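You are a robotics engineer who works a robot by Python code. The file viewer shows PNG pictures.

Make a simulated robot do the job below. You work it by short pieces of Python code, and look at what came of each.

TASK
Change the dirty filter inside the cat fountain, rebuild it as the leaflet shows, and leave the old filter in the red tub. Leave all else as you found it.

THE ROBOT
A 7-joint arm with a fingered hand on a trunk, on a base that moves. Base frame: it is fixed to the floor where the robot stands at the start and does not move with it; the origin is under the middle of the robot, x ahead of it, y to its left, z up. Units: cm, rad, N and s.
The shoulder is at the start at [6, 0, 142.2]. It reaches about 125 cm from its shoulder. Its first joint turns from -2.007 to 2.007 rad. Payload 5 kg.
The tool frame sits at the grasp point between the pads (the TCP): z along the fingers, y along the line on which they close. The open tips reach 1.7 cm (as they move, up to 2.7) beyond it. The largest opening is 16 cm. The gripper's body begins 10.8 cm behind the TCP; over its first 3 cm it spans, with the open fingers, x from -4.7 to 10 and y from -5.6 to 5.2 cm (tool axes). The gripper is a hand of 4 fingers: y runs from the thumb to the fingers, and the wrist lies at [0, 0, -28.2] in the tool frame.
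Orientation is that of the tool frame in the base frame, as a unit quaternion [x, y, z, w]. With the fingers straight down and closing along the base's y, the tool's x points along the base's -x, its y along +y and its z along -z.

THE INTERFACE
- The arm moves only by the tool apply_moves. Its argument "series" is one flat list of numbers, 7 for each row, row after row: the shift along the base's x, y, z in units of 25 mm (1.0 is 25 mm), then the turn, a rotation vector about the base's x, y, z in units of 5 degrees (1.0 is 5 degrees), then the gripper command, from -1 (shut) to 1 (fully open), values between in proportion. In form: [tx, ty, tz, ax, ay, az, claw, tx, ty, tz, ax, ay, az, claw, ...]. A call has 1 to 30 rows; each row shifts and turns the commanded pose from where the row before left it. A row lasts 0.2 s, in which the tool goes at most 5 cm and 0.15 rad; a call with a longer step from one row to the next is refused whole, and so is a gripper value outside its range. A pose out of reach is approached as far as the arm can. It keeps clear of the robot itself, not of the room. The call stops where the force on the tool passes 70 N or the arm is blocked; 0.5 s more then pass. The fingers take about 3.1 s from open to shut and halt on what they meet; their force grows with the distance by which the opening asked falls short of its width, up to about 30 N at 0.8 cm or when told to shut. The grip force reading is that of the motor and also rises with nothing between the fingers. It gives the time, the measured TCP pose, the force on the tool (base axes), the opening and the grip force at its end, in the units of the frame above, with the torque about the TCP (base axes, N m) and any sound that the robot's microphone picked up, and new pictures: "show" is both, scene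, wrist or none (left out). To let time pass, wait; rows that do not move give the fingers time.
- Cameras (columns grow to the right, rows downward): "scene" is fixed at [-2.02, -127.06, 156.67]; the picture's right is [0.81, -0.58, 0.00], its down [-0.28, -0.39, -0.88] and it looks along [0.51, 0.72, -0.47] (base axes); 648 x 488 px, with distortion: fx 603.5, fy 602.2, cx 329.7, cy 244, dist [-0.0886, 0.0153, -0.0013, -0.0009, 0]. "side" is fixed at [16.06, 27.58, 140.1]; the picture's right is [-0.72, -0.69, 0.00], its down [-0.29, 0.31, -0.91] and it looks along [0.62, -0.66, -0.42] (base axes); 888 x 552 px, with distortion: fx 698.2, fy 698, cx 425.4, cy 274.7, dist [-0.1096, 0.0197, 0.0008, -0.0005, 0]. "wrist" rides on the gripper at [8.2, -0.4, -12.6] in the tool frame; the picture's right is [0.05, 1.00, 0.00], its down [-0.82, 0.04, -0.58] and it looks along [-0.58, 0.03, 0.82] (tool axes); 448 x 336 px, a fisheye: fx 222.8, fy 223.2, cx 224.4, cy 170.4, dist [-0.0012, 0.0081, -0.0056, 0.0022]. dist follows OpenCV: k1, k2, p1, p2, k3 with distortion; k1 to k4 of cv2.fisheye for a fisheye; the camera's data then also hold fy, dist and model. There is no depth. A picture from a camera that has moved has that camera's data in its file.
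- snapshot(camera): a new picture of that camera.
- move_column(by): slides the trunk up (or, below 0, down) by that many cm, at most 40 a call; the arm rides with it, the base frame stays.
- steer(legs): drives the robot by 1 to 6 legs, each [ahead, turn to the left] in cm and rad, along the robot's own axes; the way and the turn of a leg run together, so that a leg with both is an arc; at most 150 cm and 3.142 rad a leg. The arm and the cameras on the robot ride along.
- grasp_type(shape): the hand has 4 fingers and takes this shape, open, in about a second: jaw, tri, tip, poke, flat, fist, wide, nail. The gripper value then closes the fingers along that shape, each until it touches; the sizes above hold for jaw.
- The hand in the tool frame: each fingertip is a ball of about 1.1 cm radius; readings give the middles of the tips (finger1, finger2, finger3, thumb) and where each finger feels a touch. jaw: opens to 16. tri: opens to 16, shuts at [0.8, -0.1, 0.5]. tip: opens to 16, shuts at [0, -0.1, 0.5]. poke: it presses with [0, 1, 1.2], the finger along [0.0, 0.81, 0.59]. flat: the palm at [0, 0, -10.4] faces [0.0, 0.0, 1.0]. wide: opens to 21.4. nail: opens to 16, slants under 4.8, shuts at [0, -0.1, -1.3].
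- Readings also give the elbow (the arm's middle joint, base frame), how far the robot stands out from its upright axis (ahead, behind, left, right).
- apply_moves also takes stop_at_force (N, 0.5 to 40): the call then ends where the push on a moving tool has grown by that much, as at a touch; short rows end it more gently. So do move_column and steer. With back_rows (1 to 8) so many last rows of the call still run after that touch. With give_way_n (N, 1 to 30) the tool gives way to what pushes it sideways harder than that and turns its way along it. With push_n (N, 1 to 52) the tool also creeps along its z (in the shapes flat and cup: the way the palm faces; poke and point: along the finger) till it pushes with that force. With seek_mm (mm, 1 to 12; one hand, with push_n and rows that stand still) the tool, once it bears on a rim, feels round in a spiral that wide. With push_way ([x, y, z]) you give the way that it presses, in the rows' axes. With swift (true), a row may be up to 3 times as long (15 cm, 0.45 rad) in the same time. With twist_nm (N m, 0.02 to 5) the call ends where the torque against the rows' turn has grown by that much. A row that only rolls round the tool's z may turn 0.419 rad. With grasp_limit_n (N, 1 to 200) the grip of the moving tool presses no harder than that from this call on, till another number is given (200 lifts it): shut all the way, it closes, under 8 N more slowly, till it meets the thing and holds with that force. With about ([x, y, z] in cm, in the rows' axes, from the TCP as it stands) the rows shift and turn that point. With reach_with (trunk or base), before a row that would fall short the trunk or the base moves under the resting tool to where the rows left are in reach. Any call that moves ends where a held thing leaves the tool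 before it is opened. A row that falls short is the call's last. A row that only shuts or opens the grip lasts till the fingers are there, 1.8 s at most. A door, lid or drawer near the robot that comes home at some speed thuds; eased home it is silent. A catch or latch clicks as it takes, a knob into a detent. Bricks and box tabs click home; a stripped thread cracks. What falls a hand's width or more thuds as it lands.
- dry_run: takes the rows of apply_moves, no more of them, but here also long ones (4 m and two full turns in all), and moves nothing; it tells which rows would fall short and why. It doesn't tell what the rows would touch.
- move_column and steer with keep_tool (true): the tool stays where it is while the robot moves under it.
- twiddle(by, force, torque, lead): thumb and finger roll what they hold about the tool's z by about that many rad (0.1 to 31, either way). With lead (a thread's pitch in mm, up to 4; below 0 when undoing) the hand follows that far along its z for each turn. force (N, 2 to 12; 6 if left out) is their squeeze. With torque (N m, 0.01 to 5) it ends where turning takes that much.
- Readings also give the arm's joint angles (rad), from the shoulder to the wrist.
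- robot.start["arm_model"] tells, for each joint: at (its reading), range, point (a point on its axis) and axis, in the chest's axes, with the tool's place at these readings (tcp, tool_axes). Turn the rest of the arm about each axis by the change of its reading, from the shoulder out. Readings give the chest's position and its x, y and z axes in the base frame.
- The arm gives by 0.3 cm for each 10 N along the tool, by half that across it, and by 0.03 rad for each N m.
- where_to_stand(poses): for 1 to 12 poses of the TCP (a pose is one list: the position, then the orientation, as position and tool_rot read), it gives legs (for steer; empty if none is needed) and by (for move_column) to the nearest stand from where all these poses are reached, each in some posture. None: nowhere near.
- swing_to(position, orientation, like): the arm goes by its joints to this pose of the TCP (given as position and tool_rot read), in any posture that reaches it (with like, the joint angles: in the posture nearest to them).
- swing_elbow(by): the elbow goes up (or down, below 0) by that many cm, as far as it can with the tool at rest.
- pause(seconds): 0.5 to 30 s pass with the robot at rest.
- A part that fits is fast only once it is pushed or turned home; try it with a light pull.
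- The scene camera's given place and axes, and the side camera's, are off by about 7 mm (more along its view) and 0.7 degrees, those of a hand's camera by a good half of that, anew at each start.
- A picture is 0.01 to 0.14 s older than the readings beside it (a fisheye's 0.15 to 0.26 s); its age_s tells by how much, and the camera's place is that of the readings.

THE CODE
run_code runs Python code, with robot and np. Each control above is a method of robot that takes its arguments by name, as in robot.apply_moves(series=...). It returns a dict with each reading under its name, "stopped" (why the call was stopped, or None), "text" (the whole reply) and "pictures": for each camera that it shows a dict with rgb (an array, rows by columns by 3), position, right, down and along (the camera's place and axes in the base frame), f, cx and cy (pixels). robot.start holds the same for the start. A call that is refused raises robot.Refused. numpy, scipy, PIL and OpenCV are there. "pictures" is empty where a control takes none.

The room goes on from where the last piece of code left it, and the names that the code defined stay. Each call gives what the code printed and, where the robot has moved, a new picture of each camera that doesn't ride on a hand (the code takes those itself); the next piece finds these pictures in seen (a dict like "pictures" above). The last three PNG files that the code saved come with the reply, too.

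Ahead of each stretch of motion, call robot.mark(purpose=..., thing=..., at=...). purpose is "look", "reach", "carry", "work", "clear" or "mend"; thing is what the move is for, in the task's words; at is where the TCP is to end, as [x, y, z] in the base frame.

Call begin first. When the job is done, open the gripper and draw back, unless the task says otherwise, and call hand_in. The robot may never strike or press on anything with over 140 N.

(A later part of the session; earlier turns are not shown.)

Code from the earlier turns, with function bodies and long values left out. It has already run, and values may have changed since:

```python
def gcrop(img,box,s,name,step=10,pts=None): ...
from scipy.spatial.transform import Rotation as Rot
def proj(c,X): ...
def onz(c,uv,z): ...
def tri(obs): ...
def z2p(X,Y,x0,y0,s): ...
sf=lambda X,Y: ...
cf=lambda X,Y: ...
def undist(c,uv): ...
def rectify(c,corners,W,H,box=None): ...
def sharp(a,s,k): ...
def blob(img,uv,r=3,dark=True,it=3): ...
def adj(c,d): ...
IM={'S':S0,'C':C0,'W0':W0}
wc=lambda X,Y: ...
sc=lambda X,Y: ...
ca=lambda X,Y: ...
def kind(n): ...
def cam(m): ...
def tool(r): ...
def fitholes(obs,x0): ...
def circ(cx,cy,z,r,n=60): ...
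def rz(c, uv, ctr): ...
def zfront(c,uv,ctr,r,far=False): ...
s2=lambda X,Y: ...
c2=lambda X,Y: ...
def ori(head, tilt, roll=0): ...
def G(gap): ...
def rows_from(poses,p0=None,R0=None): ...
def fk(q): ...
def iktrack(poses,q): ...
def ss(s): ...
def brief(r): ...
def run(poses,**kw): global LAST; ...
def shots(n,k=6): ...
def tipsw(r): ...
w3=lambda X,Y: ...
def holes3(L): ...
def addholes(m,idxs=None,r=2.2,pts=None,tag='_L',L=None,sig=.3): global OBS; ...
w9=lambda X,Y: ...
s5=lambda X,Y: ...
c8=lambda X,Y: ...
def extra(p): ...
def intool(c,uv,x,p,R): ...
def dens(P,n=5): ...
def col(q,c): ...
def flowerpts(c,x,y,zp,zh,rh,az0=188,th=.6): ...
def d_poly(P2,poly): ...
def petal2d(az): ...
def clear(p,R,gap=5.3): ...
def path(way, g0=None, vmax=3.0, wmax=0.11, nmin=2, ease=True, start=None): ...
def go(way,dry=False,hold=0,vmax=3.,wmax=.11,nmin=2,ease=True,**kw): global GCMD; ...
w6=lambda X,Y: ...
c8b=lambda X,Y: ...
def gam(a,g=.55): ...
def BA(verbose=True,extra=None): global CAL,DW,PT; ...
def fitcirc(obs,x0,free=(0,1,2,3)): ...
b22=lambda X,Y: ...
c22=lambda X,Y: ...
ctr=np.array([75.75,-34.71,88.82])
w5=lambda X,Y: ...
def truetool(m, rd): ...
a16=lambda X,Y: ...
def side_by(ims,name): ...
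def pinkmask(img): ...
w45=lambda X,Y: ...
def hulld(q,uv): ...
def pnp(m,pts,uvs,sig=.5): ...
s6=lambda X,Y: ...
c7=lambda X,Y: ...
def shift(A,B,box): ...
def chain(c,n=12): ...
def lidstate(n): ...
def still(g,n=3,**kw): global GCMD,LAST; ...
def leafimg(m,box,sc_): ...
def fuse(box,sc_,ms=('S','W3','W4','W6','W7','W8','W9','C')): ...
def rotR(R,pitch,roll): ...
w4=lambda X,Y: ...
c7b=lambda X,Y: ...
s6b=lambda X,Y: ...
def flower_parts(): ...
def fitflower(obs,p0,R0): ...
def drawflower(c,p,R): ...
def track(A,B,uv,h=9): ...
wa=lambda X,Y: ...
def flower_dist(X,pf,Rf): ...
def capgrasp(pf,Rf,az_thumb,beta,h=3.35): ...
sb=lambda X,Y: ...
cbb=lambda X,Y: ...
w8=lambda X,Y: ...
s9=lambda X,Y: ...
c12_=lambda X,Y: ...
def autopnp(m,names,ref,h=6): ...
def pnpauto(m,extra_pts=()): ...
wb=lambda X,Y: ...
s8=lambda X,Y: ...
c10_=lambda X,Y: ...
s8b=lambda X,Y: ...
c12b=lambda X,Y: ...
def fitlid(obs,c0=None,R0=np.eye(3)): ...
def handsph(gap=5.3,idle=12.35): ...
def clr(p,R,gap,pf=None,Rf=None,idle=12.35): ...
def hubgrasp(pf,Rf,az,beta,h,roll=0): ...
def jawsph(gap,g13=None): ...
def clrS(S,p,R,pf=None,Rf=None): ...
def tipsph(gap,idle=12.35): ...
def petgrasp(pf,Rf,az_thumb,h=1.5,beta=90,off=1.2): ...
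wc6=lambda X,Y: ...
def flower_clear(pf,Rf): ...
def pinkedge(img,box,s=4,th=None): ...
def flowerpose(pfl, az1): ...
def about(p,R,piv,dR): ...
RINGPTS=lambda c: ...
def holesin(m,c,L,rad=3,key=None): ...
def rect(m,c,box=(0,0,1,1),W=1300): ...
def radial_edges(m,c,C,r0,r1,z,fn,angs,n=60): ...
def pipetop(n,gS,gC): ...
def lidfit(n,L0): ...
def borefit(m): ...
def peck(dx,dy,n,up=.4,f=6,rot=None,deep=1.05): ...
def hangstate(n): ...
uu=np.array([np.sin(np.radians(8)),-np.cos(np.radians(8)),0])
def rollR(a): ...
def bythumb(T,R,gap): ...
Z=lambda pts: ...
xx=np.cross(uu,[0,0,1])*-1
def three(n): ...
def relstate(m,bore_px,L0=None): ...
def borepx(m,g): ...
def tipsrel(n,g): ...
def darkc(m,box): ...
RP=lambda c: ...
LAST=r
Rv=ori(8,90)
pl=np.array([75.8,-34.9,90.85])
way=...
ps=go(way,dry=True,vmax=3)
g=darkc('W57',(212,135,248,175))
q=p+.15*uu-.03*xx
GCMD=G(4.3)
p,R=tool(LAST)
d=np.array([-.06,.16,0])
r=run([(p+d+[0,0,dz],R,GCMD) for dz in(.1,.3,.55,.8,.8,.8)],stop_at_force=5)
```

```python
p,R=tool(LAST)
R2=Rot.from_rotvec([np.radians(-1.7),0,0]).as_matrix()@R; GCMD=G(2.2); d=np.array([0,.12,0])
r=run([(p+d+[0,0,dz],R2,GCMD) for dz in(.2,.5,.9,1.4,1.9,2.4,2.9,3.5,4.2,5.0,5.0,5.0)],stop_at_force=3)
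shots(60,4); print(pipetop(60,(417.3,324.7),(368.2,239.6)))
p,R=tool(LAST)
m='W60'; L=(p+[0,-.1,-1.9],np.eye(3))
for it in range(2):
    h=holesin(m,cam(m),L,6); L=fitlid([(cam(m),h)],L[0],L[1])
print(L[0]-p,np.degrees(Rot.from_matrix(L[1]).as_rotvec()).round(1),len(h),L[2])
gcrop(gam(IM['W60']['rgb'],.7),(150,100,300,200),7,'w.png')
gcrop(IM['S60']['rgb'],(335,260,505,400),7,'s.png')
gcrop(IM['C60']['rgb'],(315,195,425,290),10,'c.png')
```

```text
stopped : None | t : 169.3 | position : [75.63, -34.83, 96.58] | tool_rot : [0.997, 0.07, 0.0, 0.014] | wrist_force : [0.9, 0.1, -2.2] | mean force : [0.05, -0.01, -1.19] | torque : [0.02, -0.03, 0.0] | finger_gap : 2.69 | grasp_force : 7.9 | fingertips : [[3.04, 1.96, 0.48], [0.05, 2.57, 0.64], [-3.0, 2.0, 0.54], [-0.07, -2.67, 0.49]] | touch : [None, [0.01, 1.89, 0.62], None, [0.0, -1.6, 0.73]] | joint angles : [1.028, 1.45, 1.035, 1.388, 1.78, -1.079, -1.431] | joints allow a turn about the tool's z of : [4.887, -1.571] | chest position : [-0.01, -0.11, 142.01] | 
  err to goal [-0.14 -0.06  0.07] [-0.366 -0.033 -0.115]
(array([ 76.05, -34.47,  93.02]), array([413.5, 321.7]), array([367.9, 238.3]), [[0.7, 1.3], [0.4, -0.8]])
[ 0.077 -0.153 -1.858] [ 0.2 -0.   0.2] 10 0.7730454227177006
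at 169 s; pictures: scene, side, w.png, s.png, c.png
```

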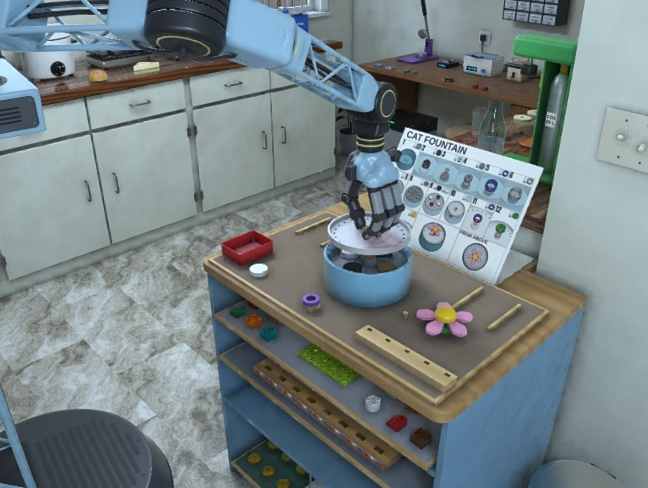

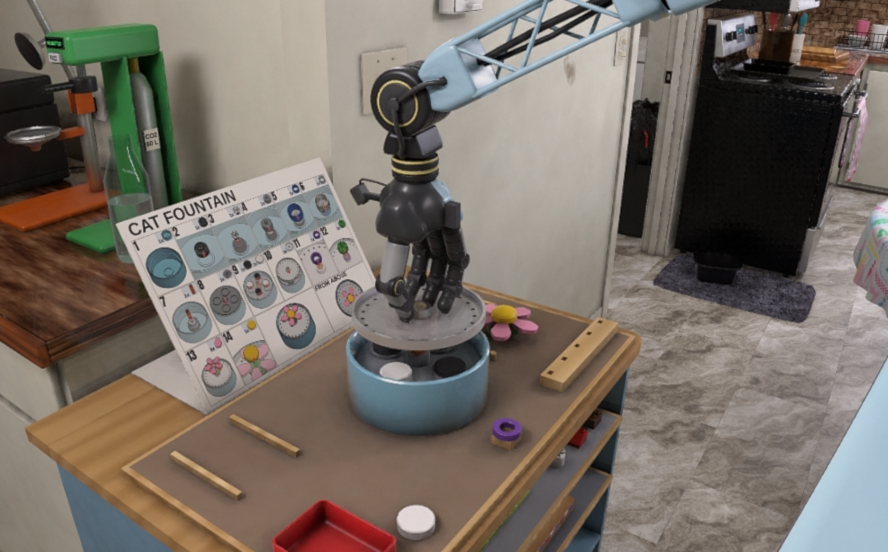

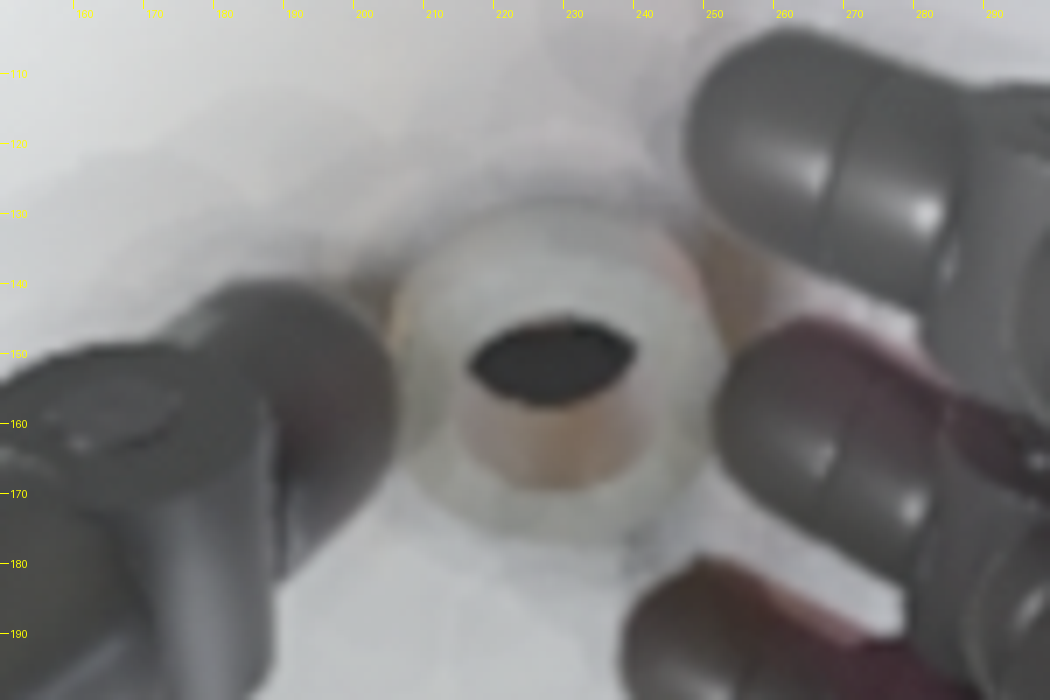

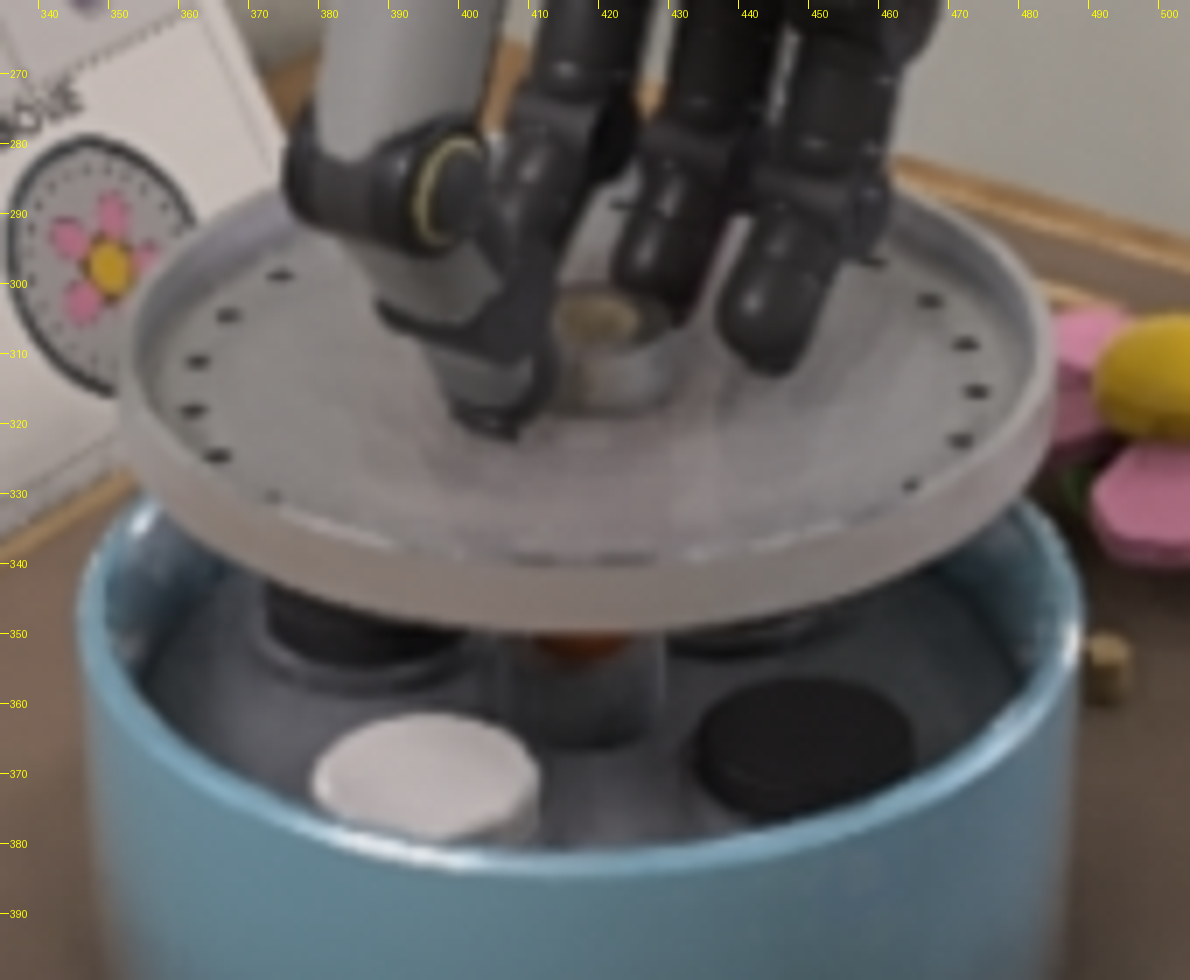

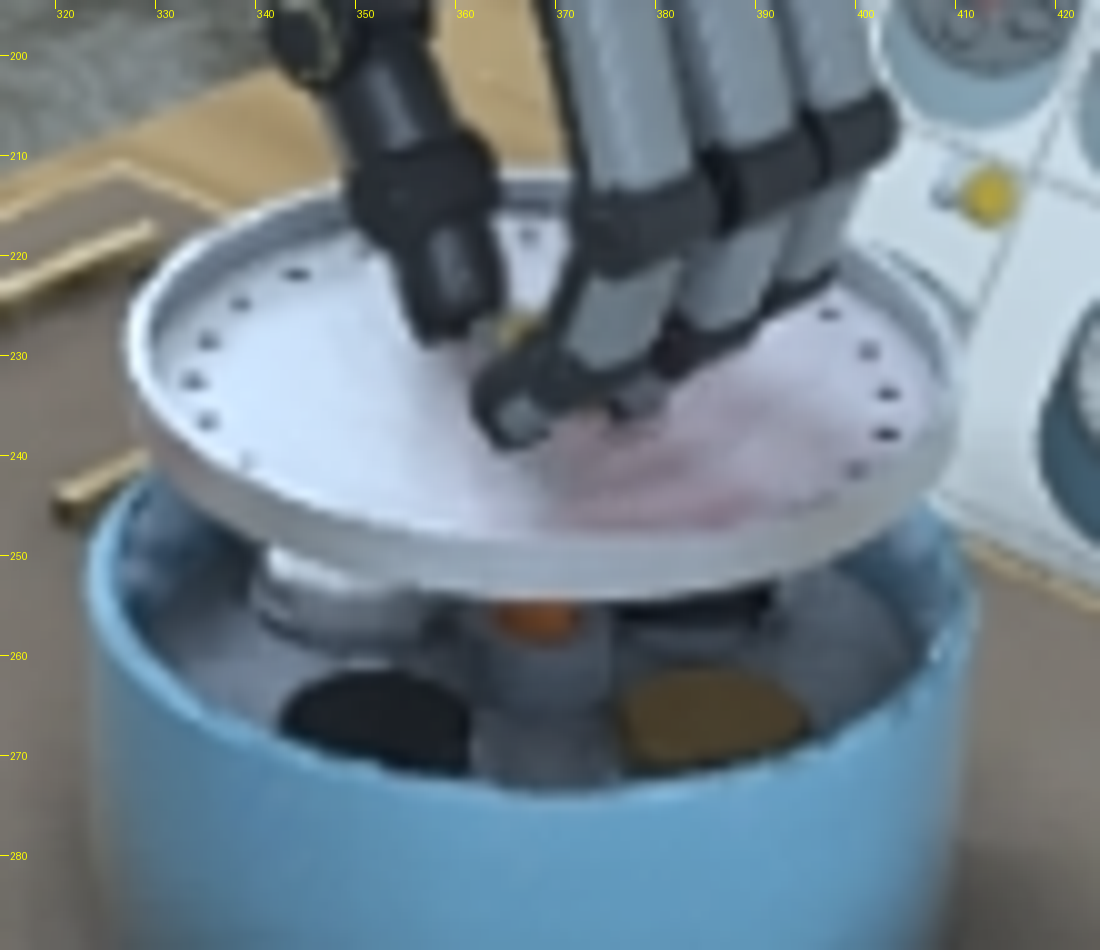

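```python
print({k:PT[k].round(2) for k in PT if k.startswith('rail') or k.startswith('fr')})
p,R=tool(LAST); LOFF=L[0]-p; RLID=R.copy()
cl=np.array([82.85,-7.95,0]); pl2=cl-LOFF*[1,1,0]+[0,0,84.0]
way=[(np.array([77.3,-28,97.2]),R,GCMD),(np.array([81,-15.5,96]),R,GCMD),(pl2+[0,-.5,7],R,GCMD),(pl2+[0,0,1.2],R,GCMD)]
ps=go(way,dry=True,vmax=2.6)
for (q,Q,g),(qq,e) in zip(ps,iktrack(ps,LAST['joint angles'])): print(q.round(1),'dist',np.linalg.norm(q[:2]-ctr[:2]).round(1),'underside',(q[2]-2.2).round(1),qq.round(2),round(e,2))
```

```text
{'frBL': array([91.35,  3.38, 80.89]), 'frBR': array([101.56, -66.92,  80.9 ]), 'frFR': array([ 61.1 , -72.76,  80.89]), 'railL2_f': array([ 77.54, -13.83,  81.78]), 'railL_b': array([88.34, -2.13, 81.79]), 'railL_f': array([76.12, -3.97, 81.78]), 'railR2_b': array([ 95.47, -52.61,  81.8 ]), 'railR2_f': array([ 83.67, -54.32,  81.8 ]), 'railR_b': array([ 97.07, -62.46,  81.8 ]), 'railR_f': array([ 84.85, -64.22,  81.8 ])}
17 every row is in reach
[ 75.9 -33.7  96.8] dist 1.1 underside 94.6 [ 1.02  1.45  1.04  1.4   1.78 -1.08 -1.41] 0.0
[ 76.2 -32.2  96.9] dist 2.6 underside 94.7 [ 1.    1.45  1.04  1.41  1.77 -1.08 -1.38] 0.0
[ 76.7 -30.4  97.1] dist 4.4 underside 94.9 [ 0.99  1.44  1.05  1.42  1.77 -1.09 -1.35] 0.0
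[ 77.2 -28.5  97.2] dist 6.4 underside 95.0 [ 0.97  1.44  1.05  1.43  1.76 -1.09 -1.32] 0.0
[ 77.8 -26.3  97.2] dist 8.6 underside 95.0 [ 0.94  1.44  1.05  1.44  1.76 -1.09 -1.29] 0.0
[ 78.4 -24.   97.1] dist 11.0 underside 94.9 [ 0.91  1.45  1.05  1.44  1.75 -1.09 -1.25] 0.0
[ 79.2 -21.6  96.9] dist 13.6 underside 94.7 [ 0.88  1.45  1.06  1.44  1.75 -1.09 -1.22] 0.0
[ 80.  -19.1  96.6] dist 16.1 underside 94.4 [ 0.84  1.46  1.06  1.43  1.74 -1.1  -1.19] 0.0
[ 80.7 -16.7  96.2] dist 18.6 underside 94.0 [ 0.81  1.47  1.06  1.43  1.74 -1.1  -1.16] 0.0
[ 81.3 -14.4  95.7] dist 21.0 underside 93.5 [ 0.78  1.48  1.06  1.42  1.73 -1.1  -1.13] 0.0
[ 81.9 -11.9  94.6] dist 23.6 underside 92.4 [ 0.74  1.5   1.06  1.4   1.72 -1.1  -1.1 ] 0.0
[82.5 -9.8 93.1] dist 25.8 underside 90.9 [ 0.7   1.52  1.06  1.38  1.71 -1.09 -1.08] 0.0
[82.8 -8.5 91.5] dist 27.2 underside 89.3 [ 0.67  1.54  1.05  1.35  1.7  -1.08 -1.06] 0.0
[82.8 -8.1 90. ] dist 27.5 underside 87.8 [ 0.66  1.56  1.04  1.34  1.69 -1.07 -1.06] 0.0
[82.8 -7.9 88.2] dist 27.7 underside 86.0 [ 0.65  1.59  1.03  1.32  1.67 -1.06 -1.06] 0.0
[82.8 -7.8 86.6] dist 27.8 underside 84.4 [ 0.65  1.61  1.03  1.3   1.66 -1.05 -1.07] 0.0
[82.8 -7.8 85.2] dist 27.8 underside 83.0 [ 0.64  1.63  1.02  1.28  1.65 -1.04 -1.07] 0.0
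at 169 s; pictures: scene, side
```

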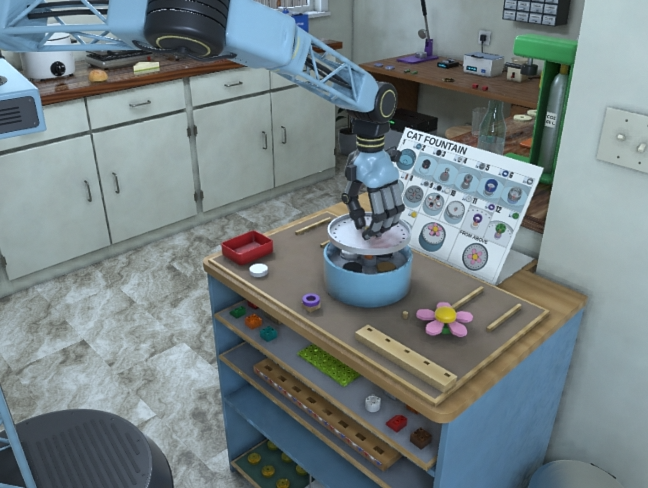

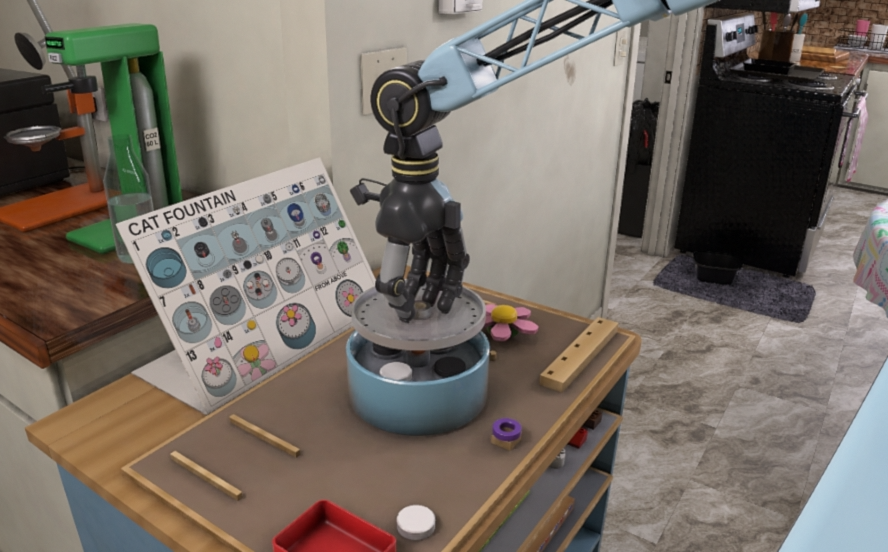

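```python
robot.mark(purpose='carry',thing='lid',at=[float(v) for v in pl2])
r=go(way,vmax=2.6)
p,R=tool(LAST)
r=run([(p-[0,0,dz],R,GCMD) for dz in(.4,.7,.9,1.05,1.2,1.35,1.5,1.65,1.8)],stop_at_force=2.5)
shots(61,6)
gcrop(gam(IM['W61']['rgb'],.8),(0,0,448,336),2.4,'w.png',step=20)
gcrop(IM['S61']['rgb'],(335,295,505,400),7,'s.png')
gcrop(IM['C61']['rgb'],(315,220,425,290),10,'c.png')
```

```text
stopped : None | t : 173.2 | position : [82.81, -7.8, 85.03] | tool_rot : [0.997, 0.07, 0.0, 0.014] | wrist_force : [0.0, 0.2, -1.6] | torque : [-0.03, 0.02, 0.02] | finger_gap : 2.66 | grasp_force : 8.2 | fingertips : [[3.04, 1.96, 0.48], [0.05, 2.57, 0.64], [-3.0, 2.0, 0.54], [-0.07, -2.67, 0.49]] | touch : [None, [0.03, 1.79, 0.77], None, [0.04, -1.61, 0.68]] | joint angles : [0.625, 1.604, 0.979, 1.281, 1.696, -1.011, -1.077] | joints allow a turn about the tool's z of : [4.189, -1.92] | chest position : [0.04, -0.06, 141.65] | 
  err to goal [ 0.037 -0.003 -0.17 ] [0. 0. 0.]
stopped : stopped in row 5: the force on the tool changed by as much as was asked; the commanded pose now lies on the row's line, as far along as the tool got | t : 174.7 | position : [82.86, -7.81, 84.39] | tool_rot : [0.997, 0.07, 0.0, 0.013] | wrist_force : [-0.9, -0.3, 0.2] | torque : [0.01, 0.01, 0.03] | finger_gap : 2.66 | grasp_force : 7.3 | fingertips : [[3.04, 1.96, 0.48], [0.05, 2.57, 0.64], [-3.0, 2.0, 0.54], [-0.05, -2.55, 0.39]] | touch : [None, [-0.04, 1.79, 0.71], None, [0.02, -1.59, 0.62]] | joint angles : [0.62, 1.614, 0.976, 1.267, 1.693, -1.004, -1.08] | joints allow a turn about the tool's z of : [4.189, -1.92] | chest position : [0.04, -0.07, 141.65] | stopped in row 5 : the force on the tool changed by as much as was asked; the commanded pose now lies on the row's line, as far along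 as the tool got | 
  err to goal [ 0.05 -0.01  1.16] [ 0.114  0.008 -0.   ]
at 175 s; pictures: scene, side, w.png, s.png, c.png
```

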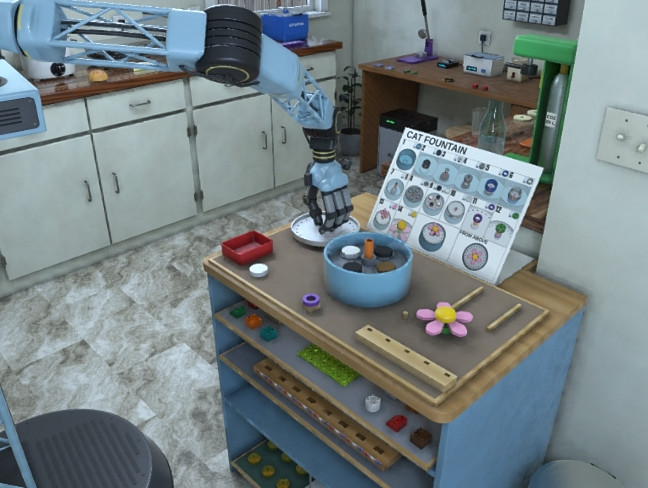

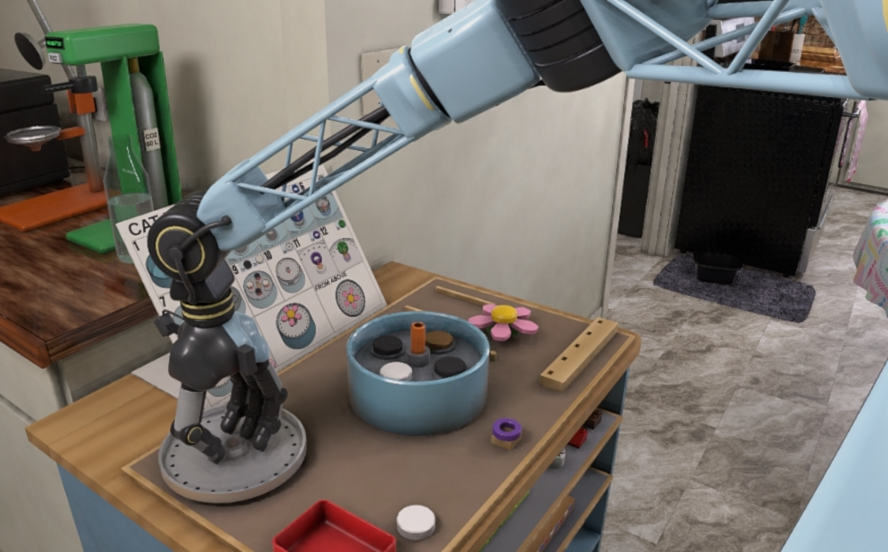

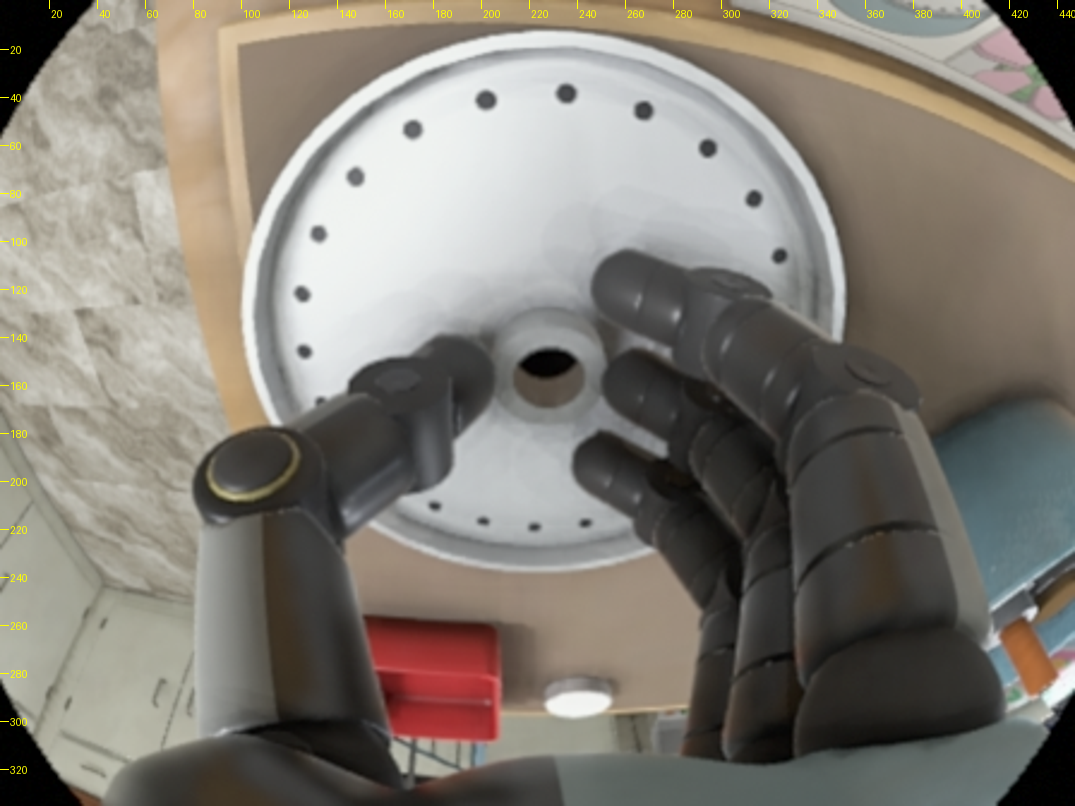

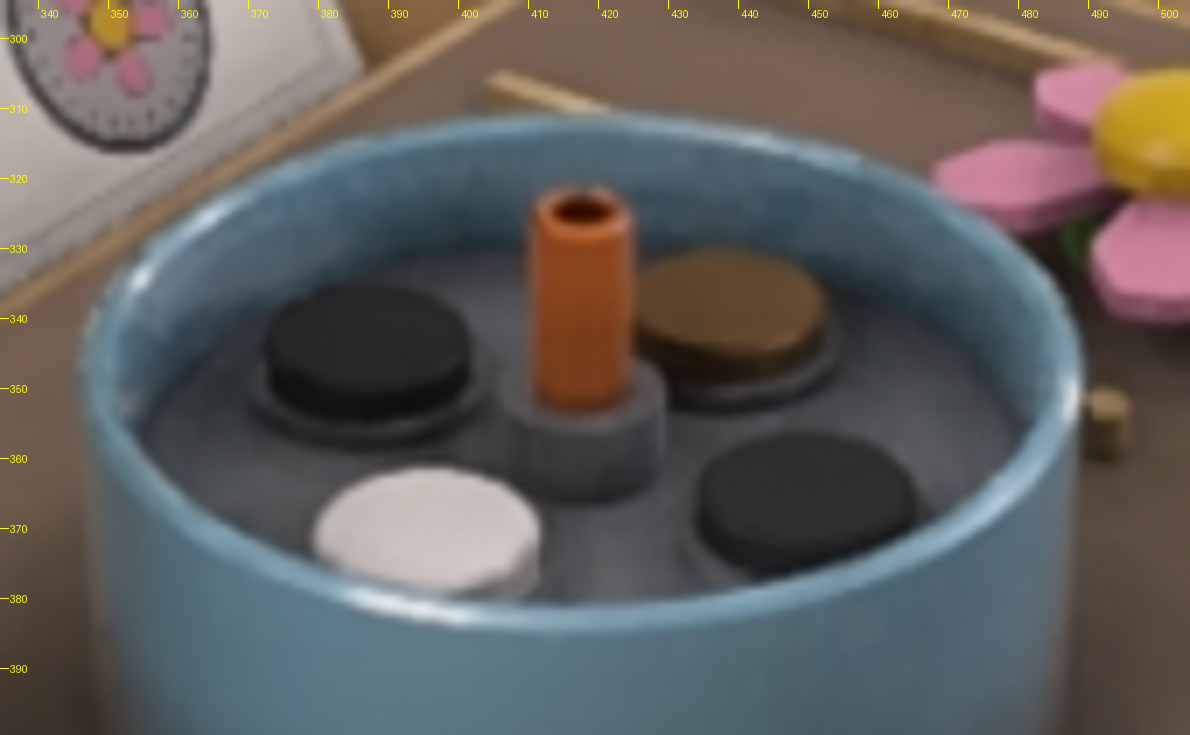

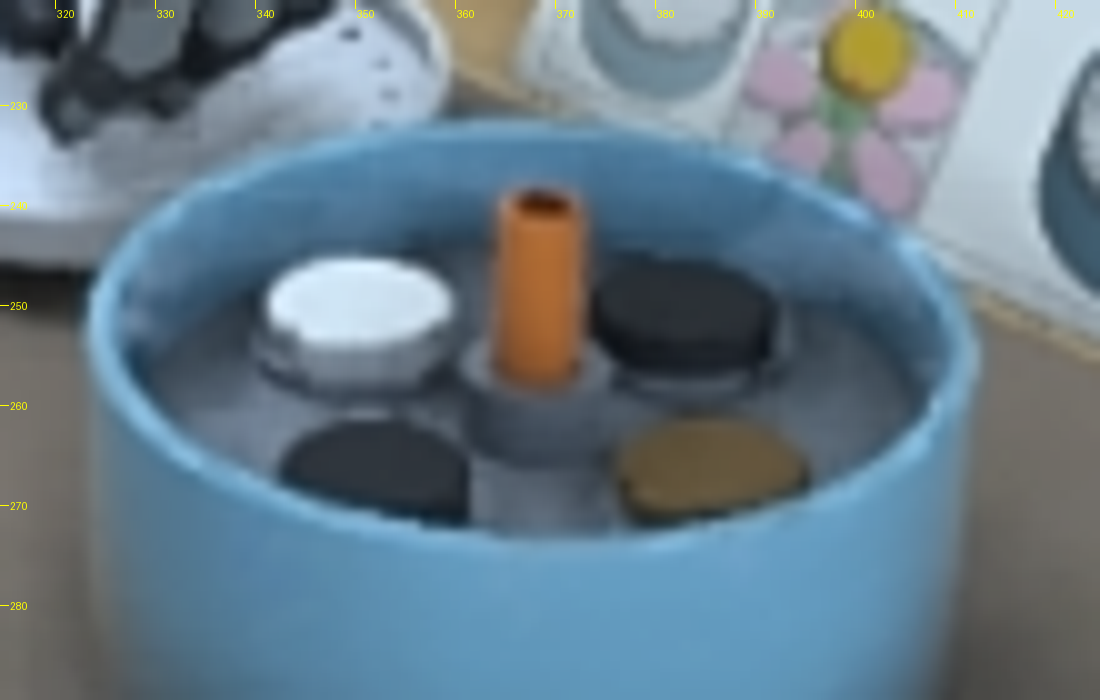

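```python
PLID,RLID=tool(LAST)
ZS=lambda pts:[z2p(X,Y,335,295,7) for X,Y in pts]; ZC=lambda pts:[z2p(X,Y,315,220,10) for X,Y in pts]
br,e=fitcirc([(cam('S'),ZS([(730,250),(790,265),(827,305),(800,335),(730,350),(670,340),(660,268)])),(cam('C'),ZC([(710,415),(775,432),(806,468),(618,468),(650,428),(700,514),(760,505)]))],[76.5,-40,88.2,2.2]); print('brown',br,e)
wh,e=fitcirc([(cam('S'),ZS([(430,467),(500,485),(540,535),(500,580),(430,596),(350,578),(314,535),(350,487)])),(cam('C'),ZC([(360,256),(425,270),(452,302),(420,337),(360,347),(295,335),(266,302),(300,268)]))],[75,-29.5,88.2,2.2]); print('white',wh,e)
b1,e=fitcirc([(cam('S'),ZS([(370,284),(440,302),(472,345),(440,375),(370,386),(290,368),(266,340),(300,300)])),(cam('C'),ZC([(685,259),(750,275),(776,305),(740,335),(685,342),(620,330),(592,300),(625,270)]))],[81,-34,88.2,2.2]); print('black far',b1,e)
b2,e=fitcirc([(cam('S'),ZS([(805,432),(880,452),(917,500),(697,495),(735,450),(800,555)])),(cam('C'),ZC([(375,420),(440,435),(470,470),(280,470),(315,432)]))],[70.5,-35.5,88.2,2.2]); print('black near',b2,e)
cb,e=fitcirc([(cam('S'),ZS([(582,503),(530,490),(640,488)])),(cam('C'),ZC([(540,466),(490,455),(590,455)]))],[75.8,-34.75,86.6,1.72],(2,)); print('collar foot',cb,e)
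ct,e=fitcirc([(cam('S'),ZS([(582,428),(520,410),(650,408)])),(cam('C'),ZC([(540,402),(480,388),(598,388)]))],[75.8,-34.75,88.5,1.72],(2,)); print('collar top',ct,e)
print(pipetop(61,(417.3,324.7),(368.2,239.6)))
for nm,c in(('brown',br),('white',wh),('b1',b1),('b2',b2)): d=c[:2]-ctr[:2]; print(nm,np.linalg.norm(d),np.degrees(np.arctan2(d[1],d[0])))
pts=[]
for c in(br,wh,b1,b2): pts+=[circ(*c,n=36),circ(c[0],c[1],c[2]-1,2.55,n=36)]
pts=np.concatenate(pts+[circ(75.77,-34.73,86.6,9.5,n=120),circ(75.77,-34.73,89.75,9.65,n=120)])
gcrop(gam(IM['S61']['rgb'],.6),(345,305,495,390),8,'s.png',pts=col(proj(cam('S'),pts),(0,255,0)))
gcrop(gam(IM['C61']['rgb'],.6),(320,228,415,280),12,'c.png',pts=col(proj(cam('C'),pts),(0,255,0)))
```

```text
brown [ 76.59  -40.209  88.089   2.101] [-0.2  0.2 -0.1  0.   0.  -0.   0.4 -0.3 -0.2 -0.2  0.   0.1 -0.2  0.3]
white [ 74.851 -29.512  88.001   2.239] [-0.5  0.2  0.1 -0.3 -0.4  0.1  0.1 -0.1 -0.  -0.1  0.2  0.2  0.1  0.   0.2  0.3]
black far [ 81.1   -33.954  88.035   2.143] [-0.2  0.5 -0.3 -0.3  0.3  0.3 -0.3 -0.1  0.1  0.  -0.1  0.3  0.3  0.  -0.1  0.4]
black near [ 70.456 -35.829  87.904   2.201] [-0.5  0.1 -0.   0.   0.2 -0.3 -0.2 -0.1  0.2  0.3  0.1]
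collar foot [ 75.8   -34.75   86.896   1.72 ] [ 0.1  0.9  0.1 -0.7 -0.2 -0.9]
collar top [ 75.8   -34.75   88.641   1.72 ] [ 0.3  1.2  0.  -0.9 -0.6 -1. ]
(array([ 75.83, -34.91,  92.65]), array([417.5, 324.8]), array([368.8, 240. ]), [[-0.0, -0.0], [-0.0, 0.0]])
brown 5.562767846194981 -81.31801024167332
white 5.275538472774086 99.81027107349
b1 5.403143064196772 8.045044192666696
b2 5.4113556903166655 -168.06510778753346
at 175 s; pictures: s.png, c.png
```

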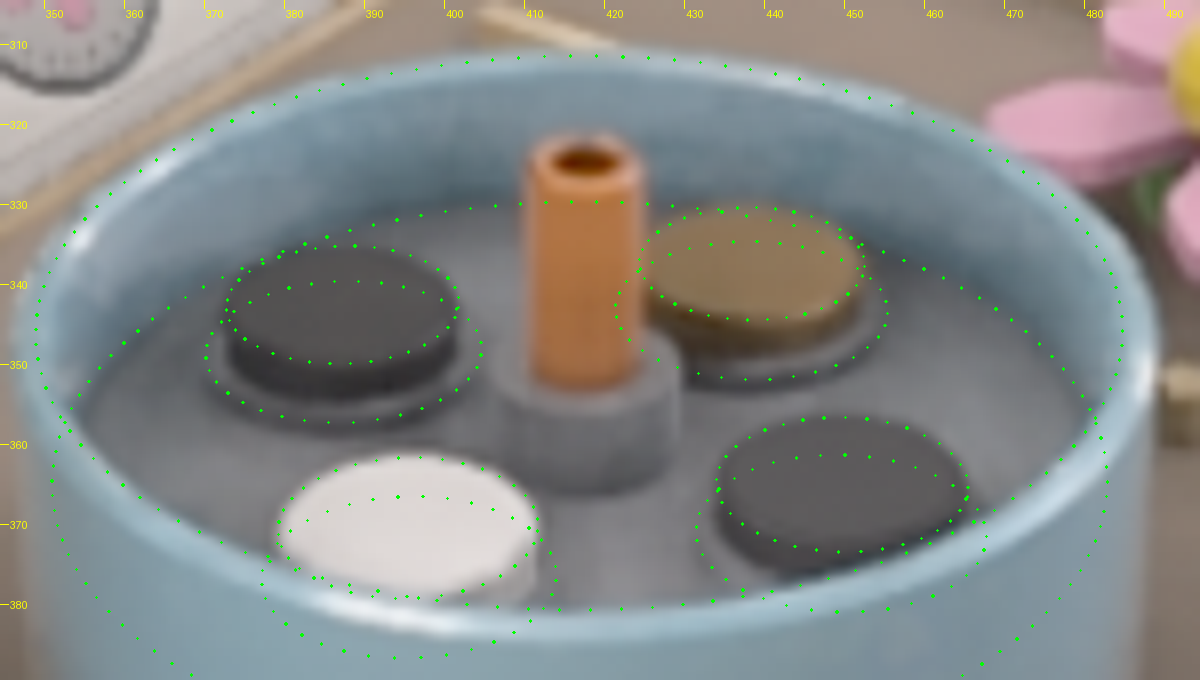

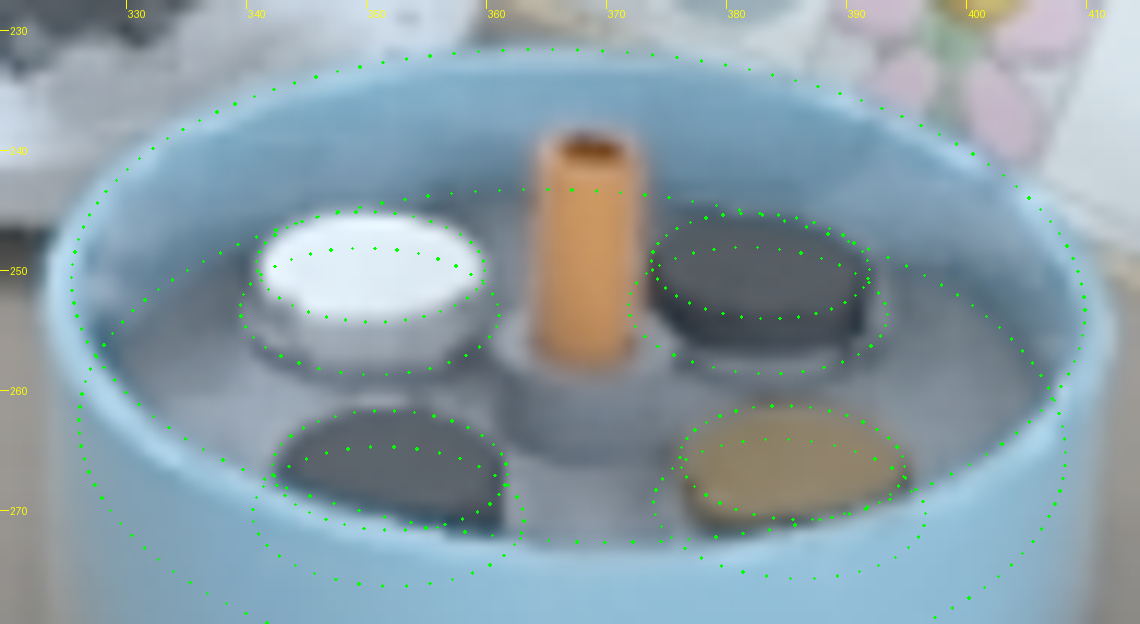

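```python
def prof(k,x0=414,x1=420): return IM[k]['rgb'][:,x0:x1+1].astype(float).mean(1)
def cross(v,y0,y1):
    s=v[y0:y1+1]; lo,hi=s[:2].mean(),s[-2:].mean(); t=(s-lo)/(hi-lo); k=np.where(t>=.5)[0][0]; return round(y0+k-1+(.5-t[k-1])/(t[k]-t[k-1]),2)
for k in('S0','S13','S22','S24','S26','S29','S30','S31','S43','S44','S47','S48','S52','S54','S56','S61'):
    P=prof(k,418,422); out=[k]
    try: out.append(('ring bottom',cross(P[:,1],342,350)))
    except Exception as e: out.append('-')
    print(*out)
side_by([gcrop(gam(IM[k]['rgb'],.7),(400,318,436,358),7,None,step=5) for k in('S0','S26','S30','S44','S54')],'s.png')
gcrop(gam(IM['S61']['rgb'],.7),(260,485,450,552),6,'a.png')
gcrop(gam(IM['C61']['rgb'],.7),(212,222,285,286),13,'c.png')
```

```text
S0 ('ring bottom', np.float64(347.16))
S13 ('ring bottom', np.float64(345.99))
S22 ('ring bottom', np.float64(346.07))
S24 ('ring bottom', np.float64(346.11))
S26 ('ring bottom', np.float64(346.17))
S29 ('ring bottom', np.float64(346.68))
S30 ('ring bottom', np.float64(346.78))
S31 ('ring bottom', np.float64(347.05))
S43 ('ring bottom', np.float64(346.17))
S44 ('ring bottom', np.float64(346.17))
S47 ('ring bottom', np.float64(346.39))
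S48 ('ring bottom', np.float64(346.41))
S52 ('ring bottom', np.float64(345.74))
S54 ('ring bottom', np.float64(343.85))
S56 ('ring bottom', np.float64(343.78))
S61 ('ring bottom', np.float64(349.35))
at 175 s; pictures: s.png, a.png, c.png
```

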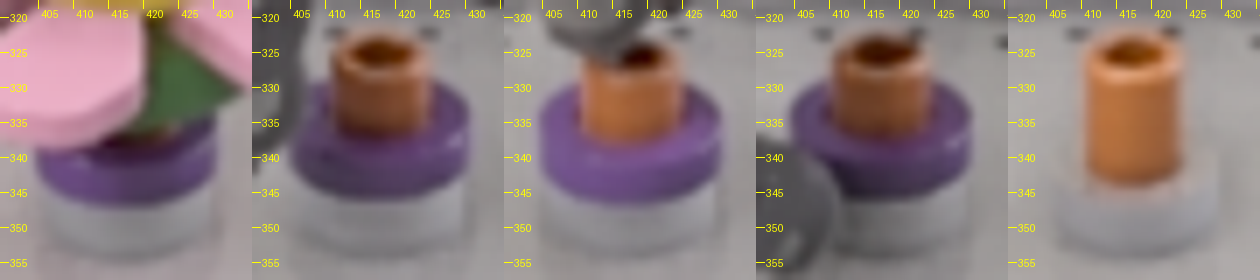

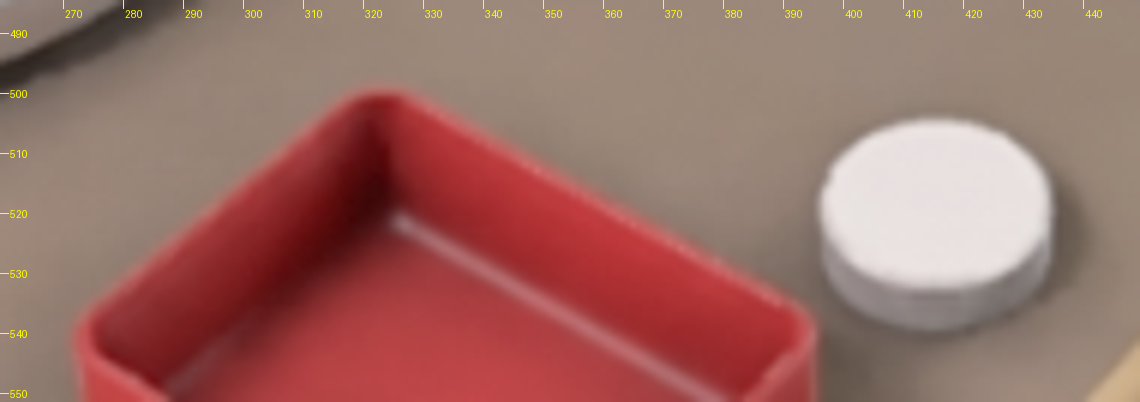

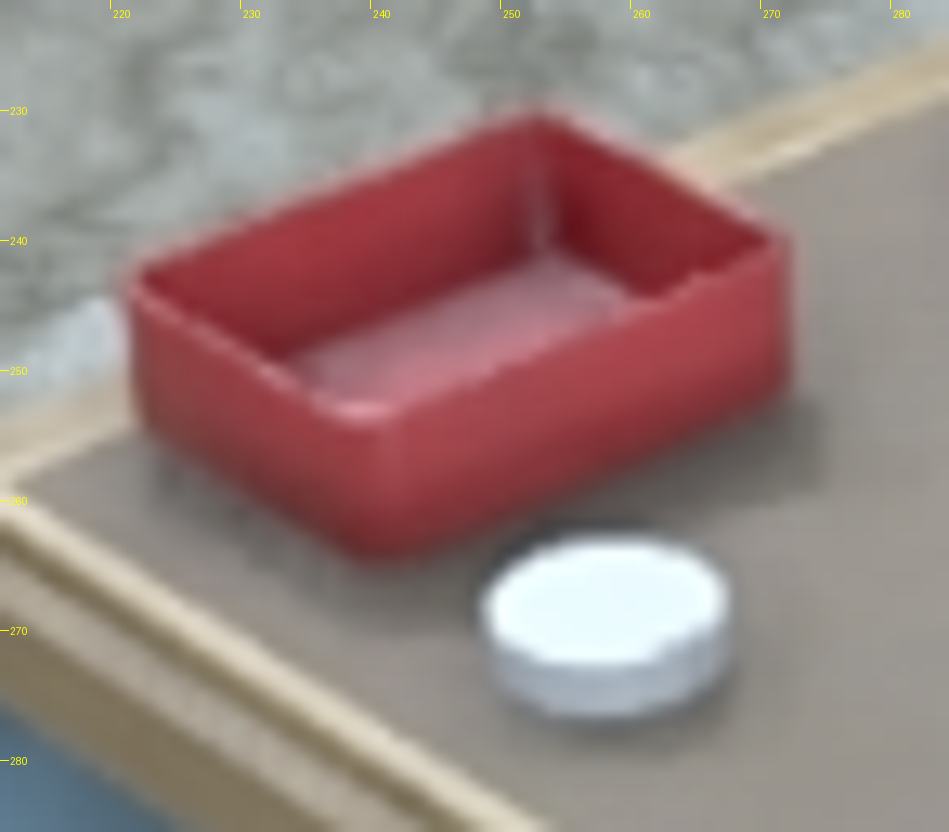

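```python
ZA=lambda pts:[z2p(X,Y,260,485,6) for X,Y in pts]; ZB=lambda pts:[z2p(X,Y,212,222,13) for X,Y in pts]
nf,e=fitcirc([(cam('S'),ZA([(935,119),(1010,140),(1052,205),(1010,270),(935,289),(860,268),(821,205),(860,140)])),(cam('C'),ZB([(610,537),(690,555),(728,600),(690,645),(605,663),(520,648),(483,605),(525,556)]))],[57.5,-15.5,82.1,2.2]); print('new top',nf,e)
nb,e=fitcirc([(cam('S'),ZA([(935,329),(870,314),(1000,313)])),(cam('C'),ZB([(605,716),(530,702),(680,700)]))],[nf[0],nf[1],80.6,nf[3]],(2,)); print('new bottom',nb,e)
tc=[tri([(cam('S'),a),(cam('C'),b)]) for a,b in zip(ZA([(380,85),(825,325),(68,332)]),ZB([(800,237),(362,425),(538,100)]))]
for t_ in tc: print(t_)
TUBz=np.mean([t_[0][2] for t_ in tc]); TUB=onz(cam('C'),np.array(ZB([(800,237),(362,425),(112,280),(538,100)])),TUBz); print(TUB,TUB.mean(0),np.linalg.norm(TUB-np.roll(TUB,1,0),axis=1))
d=TUB[0]-TUB[1]; print(np.degrees(np.arctan2(d[1],d[0])))
print(tri([(cam('S'),ZA([(395,220)])[0]),(cam('C'),ZB([(770,375)])[0])]), onz(cam('C'),ZB([(545,255)])[0],80.8))
```

```text
new top [ 57.528 -15.543  82.17    2.221] [-0.1  0.3  0.1 -0.2 -0.1  0.1  0.4 -0.  -0.4 -0.1 -0.4 -0.3  0.   0.1 -0.  -0.3]
new bottom [ 57.528 -15.543  81.122   2.221] [ 0.   0.1  0.3 -0.3 -0.1 -0.3]
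(array([65.827, -8.896, 84.344]), [array([-0.49, -0.85]), array([-0.268,  0.339])])
(array([ 55.34 , -10.459,  84.307]), [array([-0.098, -0.152]), array([-0.053,  0.056])])
(array([64.573, -0.881, 84.509]), [array([0.117, 0.208]), array([ 0.059, -0.074])])
[[ 65.938  -8.846  84.387]
 [ 55.3   -10.571  84.387]
 [ 54.059  -2.67   84.387]
 [ 64.652  -0.696  84.387]] [59.987 -5.696 84.387] [ 8.251 10.777  7.998 10.775]
9.209818360666219
(array([65.249, -8.597, 81.374]), [array([-0.064, -0.108]), array([-0.035,  0.043])]) [64.617 -0.653 80.8  ]
at 175 s; pictures: none, as the robot has not moved
```

```python
p,R=tool(LAST)
robot.mark(purpose='clear',thing='lid',at=[float(p[0]),float(p[1]),float(p[2]+4)])
r=run([(p+[0,0,.1],R,G(4.6))]); GCMD=G(4.6)
r=run([(p+[0,-.1*dz,dz],R,G(4.6+dz*.5)) for dz in(1,2.4,4)])
r=robot.grasp_type(shape='tip'); LAST=r; GCMD=1.0
RF=ori(-58,90)
q=np.array([75.83,-34.95,95.3])
robot.mark(purpose='mend',thing='pump and pipe',at=[75.83,-34.95,94.4])
p,R=tool(LAST)
way=[(np.array([82.3,-11,95.5]),ori(-2,90),G(11.5)),(np.array([79,-24,99]),ori(-32,90),G(5)),(q+[.2,1,2.6],ori(-55,90),G(1)),(q,RF,G(.3))]
ps=go(way,dry=True,vmax=3,wmax=.12)
for (a,Q,g),(qq,e) in zip(ps,iktrack(ps,LAST['joint angles'])): print(a.round(1),clrS(tipsph(min(16,(g+1)*8+2)),a,Q),qq.round(2),round(e,2))
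```

```text
stopped : None | t : 175.4 | position : [82.83, -7.84, 84.37] | tool_rot : [0.997, 0.071, 0.001, 0.014] | wrist_force : [-0.5, 0.5, 0.5] | torque : [-0.01, 0.01, 0.03] | finger_gap : 2.88 | grasp_force : 0.1 | fingertips : [[3.04, 1.96, 0.48], [-0.02, 2.8, 0.62], [-3.0, 2.07, 0.48], [0.05, -2.81, 0.42]] | touch : [None, [-0.04, 1.82, 0.81], None, [0.01, -1.61, 0.68]] | joint angles : [0.62, 1.614, 0.976, 1.269, 1.693, -1.005, -1.08] | joints allow a turn about the tool's z of : [4.189, -1.92] | chest position : [0.04, -0.07, 141.65] | 
  err to goal [-0.03 -0.03 -0.12] [-0.106 -0.121  0.116]
stopped : None | t : 176.6 | position : [82.95, -8.1, 88.41] | tool_rot : [0.997, 0.071, -0.002, 0.011] | wrist_force : [-0.6, 0.5, -0.1] | torque : [-0.01, 0.01, 0.0] | finger_gap : 6.23 | grasp_force : 0.2 | fingertips : [[3.03, 4.21, 0.65], [0.0, 4.28, 0.54], [-2.99, 4.22, 0.57], [0.01, -4.43, 0.39]] | joint angles : [0.642, 1.56, 0.998, 1.314, 1.724, -1.037, -1.082] | joints allow a turn about the tool's z of : [4.189, -1.92] | chest position : [0.03, -0.06, 141.65] | 
  err to goal [0.09 0.11 0.02] [0.213 0.246 0.111]
15 every row is in reach
[82.9 -8.4 90. ] {'bowl': 3.86, 'lid': 4.7, 'ring': 12.06, 'pipe': 12.7} [ 0.66  1.54  1.01  1.33  1.74 -1.05 -1.06] 0.0
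[82.8 -9.  91.9] {'bowl': 4.34, 'lid': 4.88, 'ring': 11.59, 'pipe': 12.04} [ 0.68  1.52  1.03  1.36  1.75 -1.06 -1.02] 0.0
[82.6 -9.8 94. ] {'bowl': 5.31, 'lid': 5.54, 'ring': 11.17, 'pipe': 11.35} [ 0.7   1.49  1.04  1.38  1.77 -1.08 -0.98] 0.0
[ 82.3 -11.   95.5] {'bowl': 6.24, 'lid': 6.2, 'ring': 10.66, 'pipe': 10.58} [ 0.73  1.47  1.05  1.4   1.78 -1.08 -0.95] 0.0
[ 81.9 -12.7  96.5] {'bowl': 7.09, 'lid': 6.8, 'ring': 9.89, 'pipe': 9.56} [ 0.75  1.45  1.05  1.41  1.79 -1.09 -0.87] 0.0
[ 81.3 -15.2  97.5] {'bowl': 6.79, 'lid': 7.08, 'ring': 9.1, 'pipe': 8.45} [ 0.79  1.44  1.05  1.42  1.8  -1.09 -0.79] 0.0
[ 80.5 -18.1  98.3] {'bowl': 6.72, 'lid': 6.6, 'ring': 8.14, 'pipe': 7.08} [ 0.83  1.42  1.05  1.43  1.82 -1.09 -0.73] 0.0
[ 79.7 -21.2  98.8] {'bowl': 7.16, 'lid': 6.78, 'ring': 7.96, 'pipe': 6.45} [ 0.87  1.41  1.05  1.43  1.83 -1.09 -0.66] 0.0
[ 79.  -24.1  99. ] {'bowl': 7.71, 'lid': 7.13, 'ring': 7.64, 'pipe': 6.63} [ 0.91  1.4   1.04  1.43  1.84 -1.08 -0.6 ] 0.0
[ 78.1 -27.   98.9] {'bowl': 7.44, 'lid': 7.38, 'ring': 6.33, 'pipe': 5.28} [ 0.94  1.4   1.04  1.43  1.85 -1.08 -0.53] 0.0
[ 77.2 -29.9  98.7] {'bowl': 7.07, 'lid': 6.66, 'ring': 5.62, 'pipe': 4.17} [ 0.97  1.4   1.03  1.42  1.85 -1.07 -0.48] 0.0
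[ 76.5 -32.2  98.4] {'bowl': 7.62, 'lid': 6.94, 'ring': 5.28, 'pipe': 3.76} [ 1.    1.41  1.02  1.4   1.86 -1.07 -0.42] 0.0
[ 76.1 -33.8  98. ] {'bowl': 8.39, 'lid': 7.18, 'ring': 4.88, 'pipe': 3.46} [ 1.01  1.41  1.01  1.39  1.86 -1.06 -0.37] 0.0
[ 75.9 -34.5  96.9] {'bowl': 7.74, 'lid': 6.09, 'ring': 3.8, 'pipe': 2.59} [ 1.01  1.42  1.01  1.38  1.86 -1.06 -0.34] 0.0
[ 75.8 -35.   95.3] {'bowl': 6.29, 'lid': 4.5, 'ring': 2.25, 'pipe': 1.27} [ 1.01  1.45  1.    1.36  1.85 -1.05 -0.32] 0.0
at 178 s; pictures: scene, side
```

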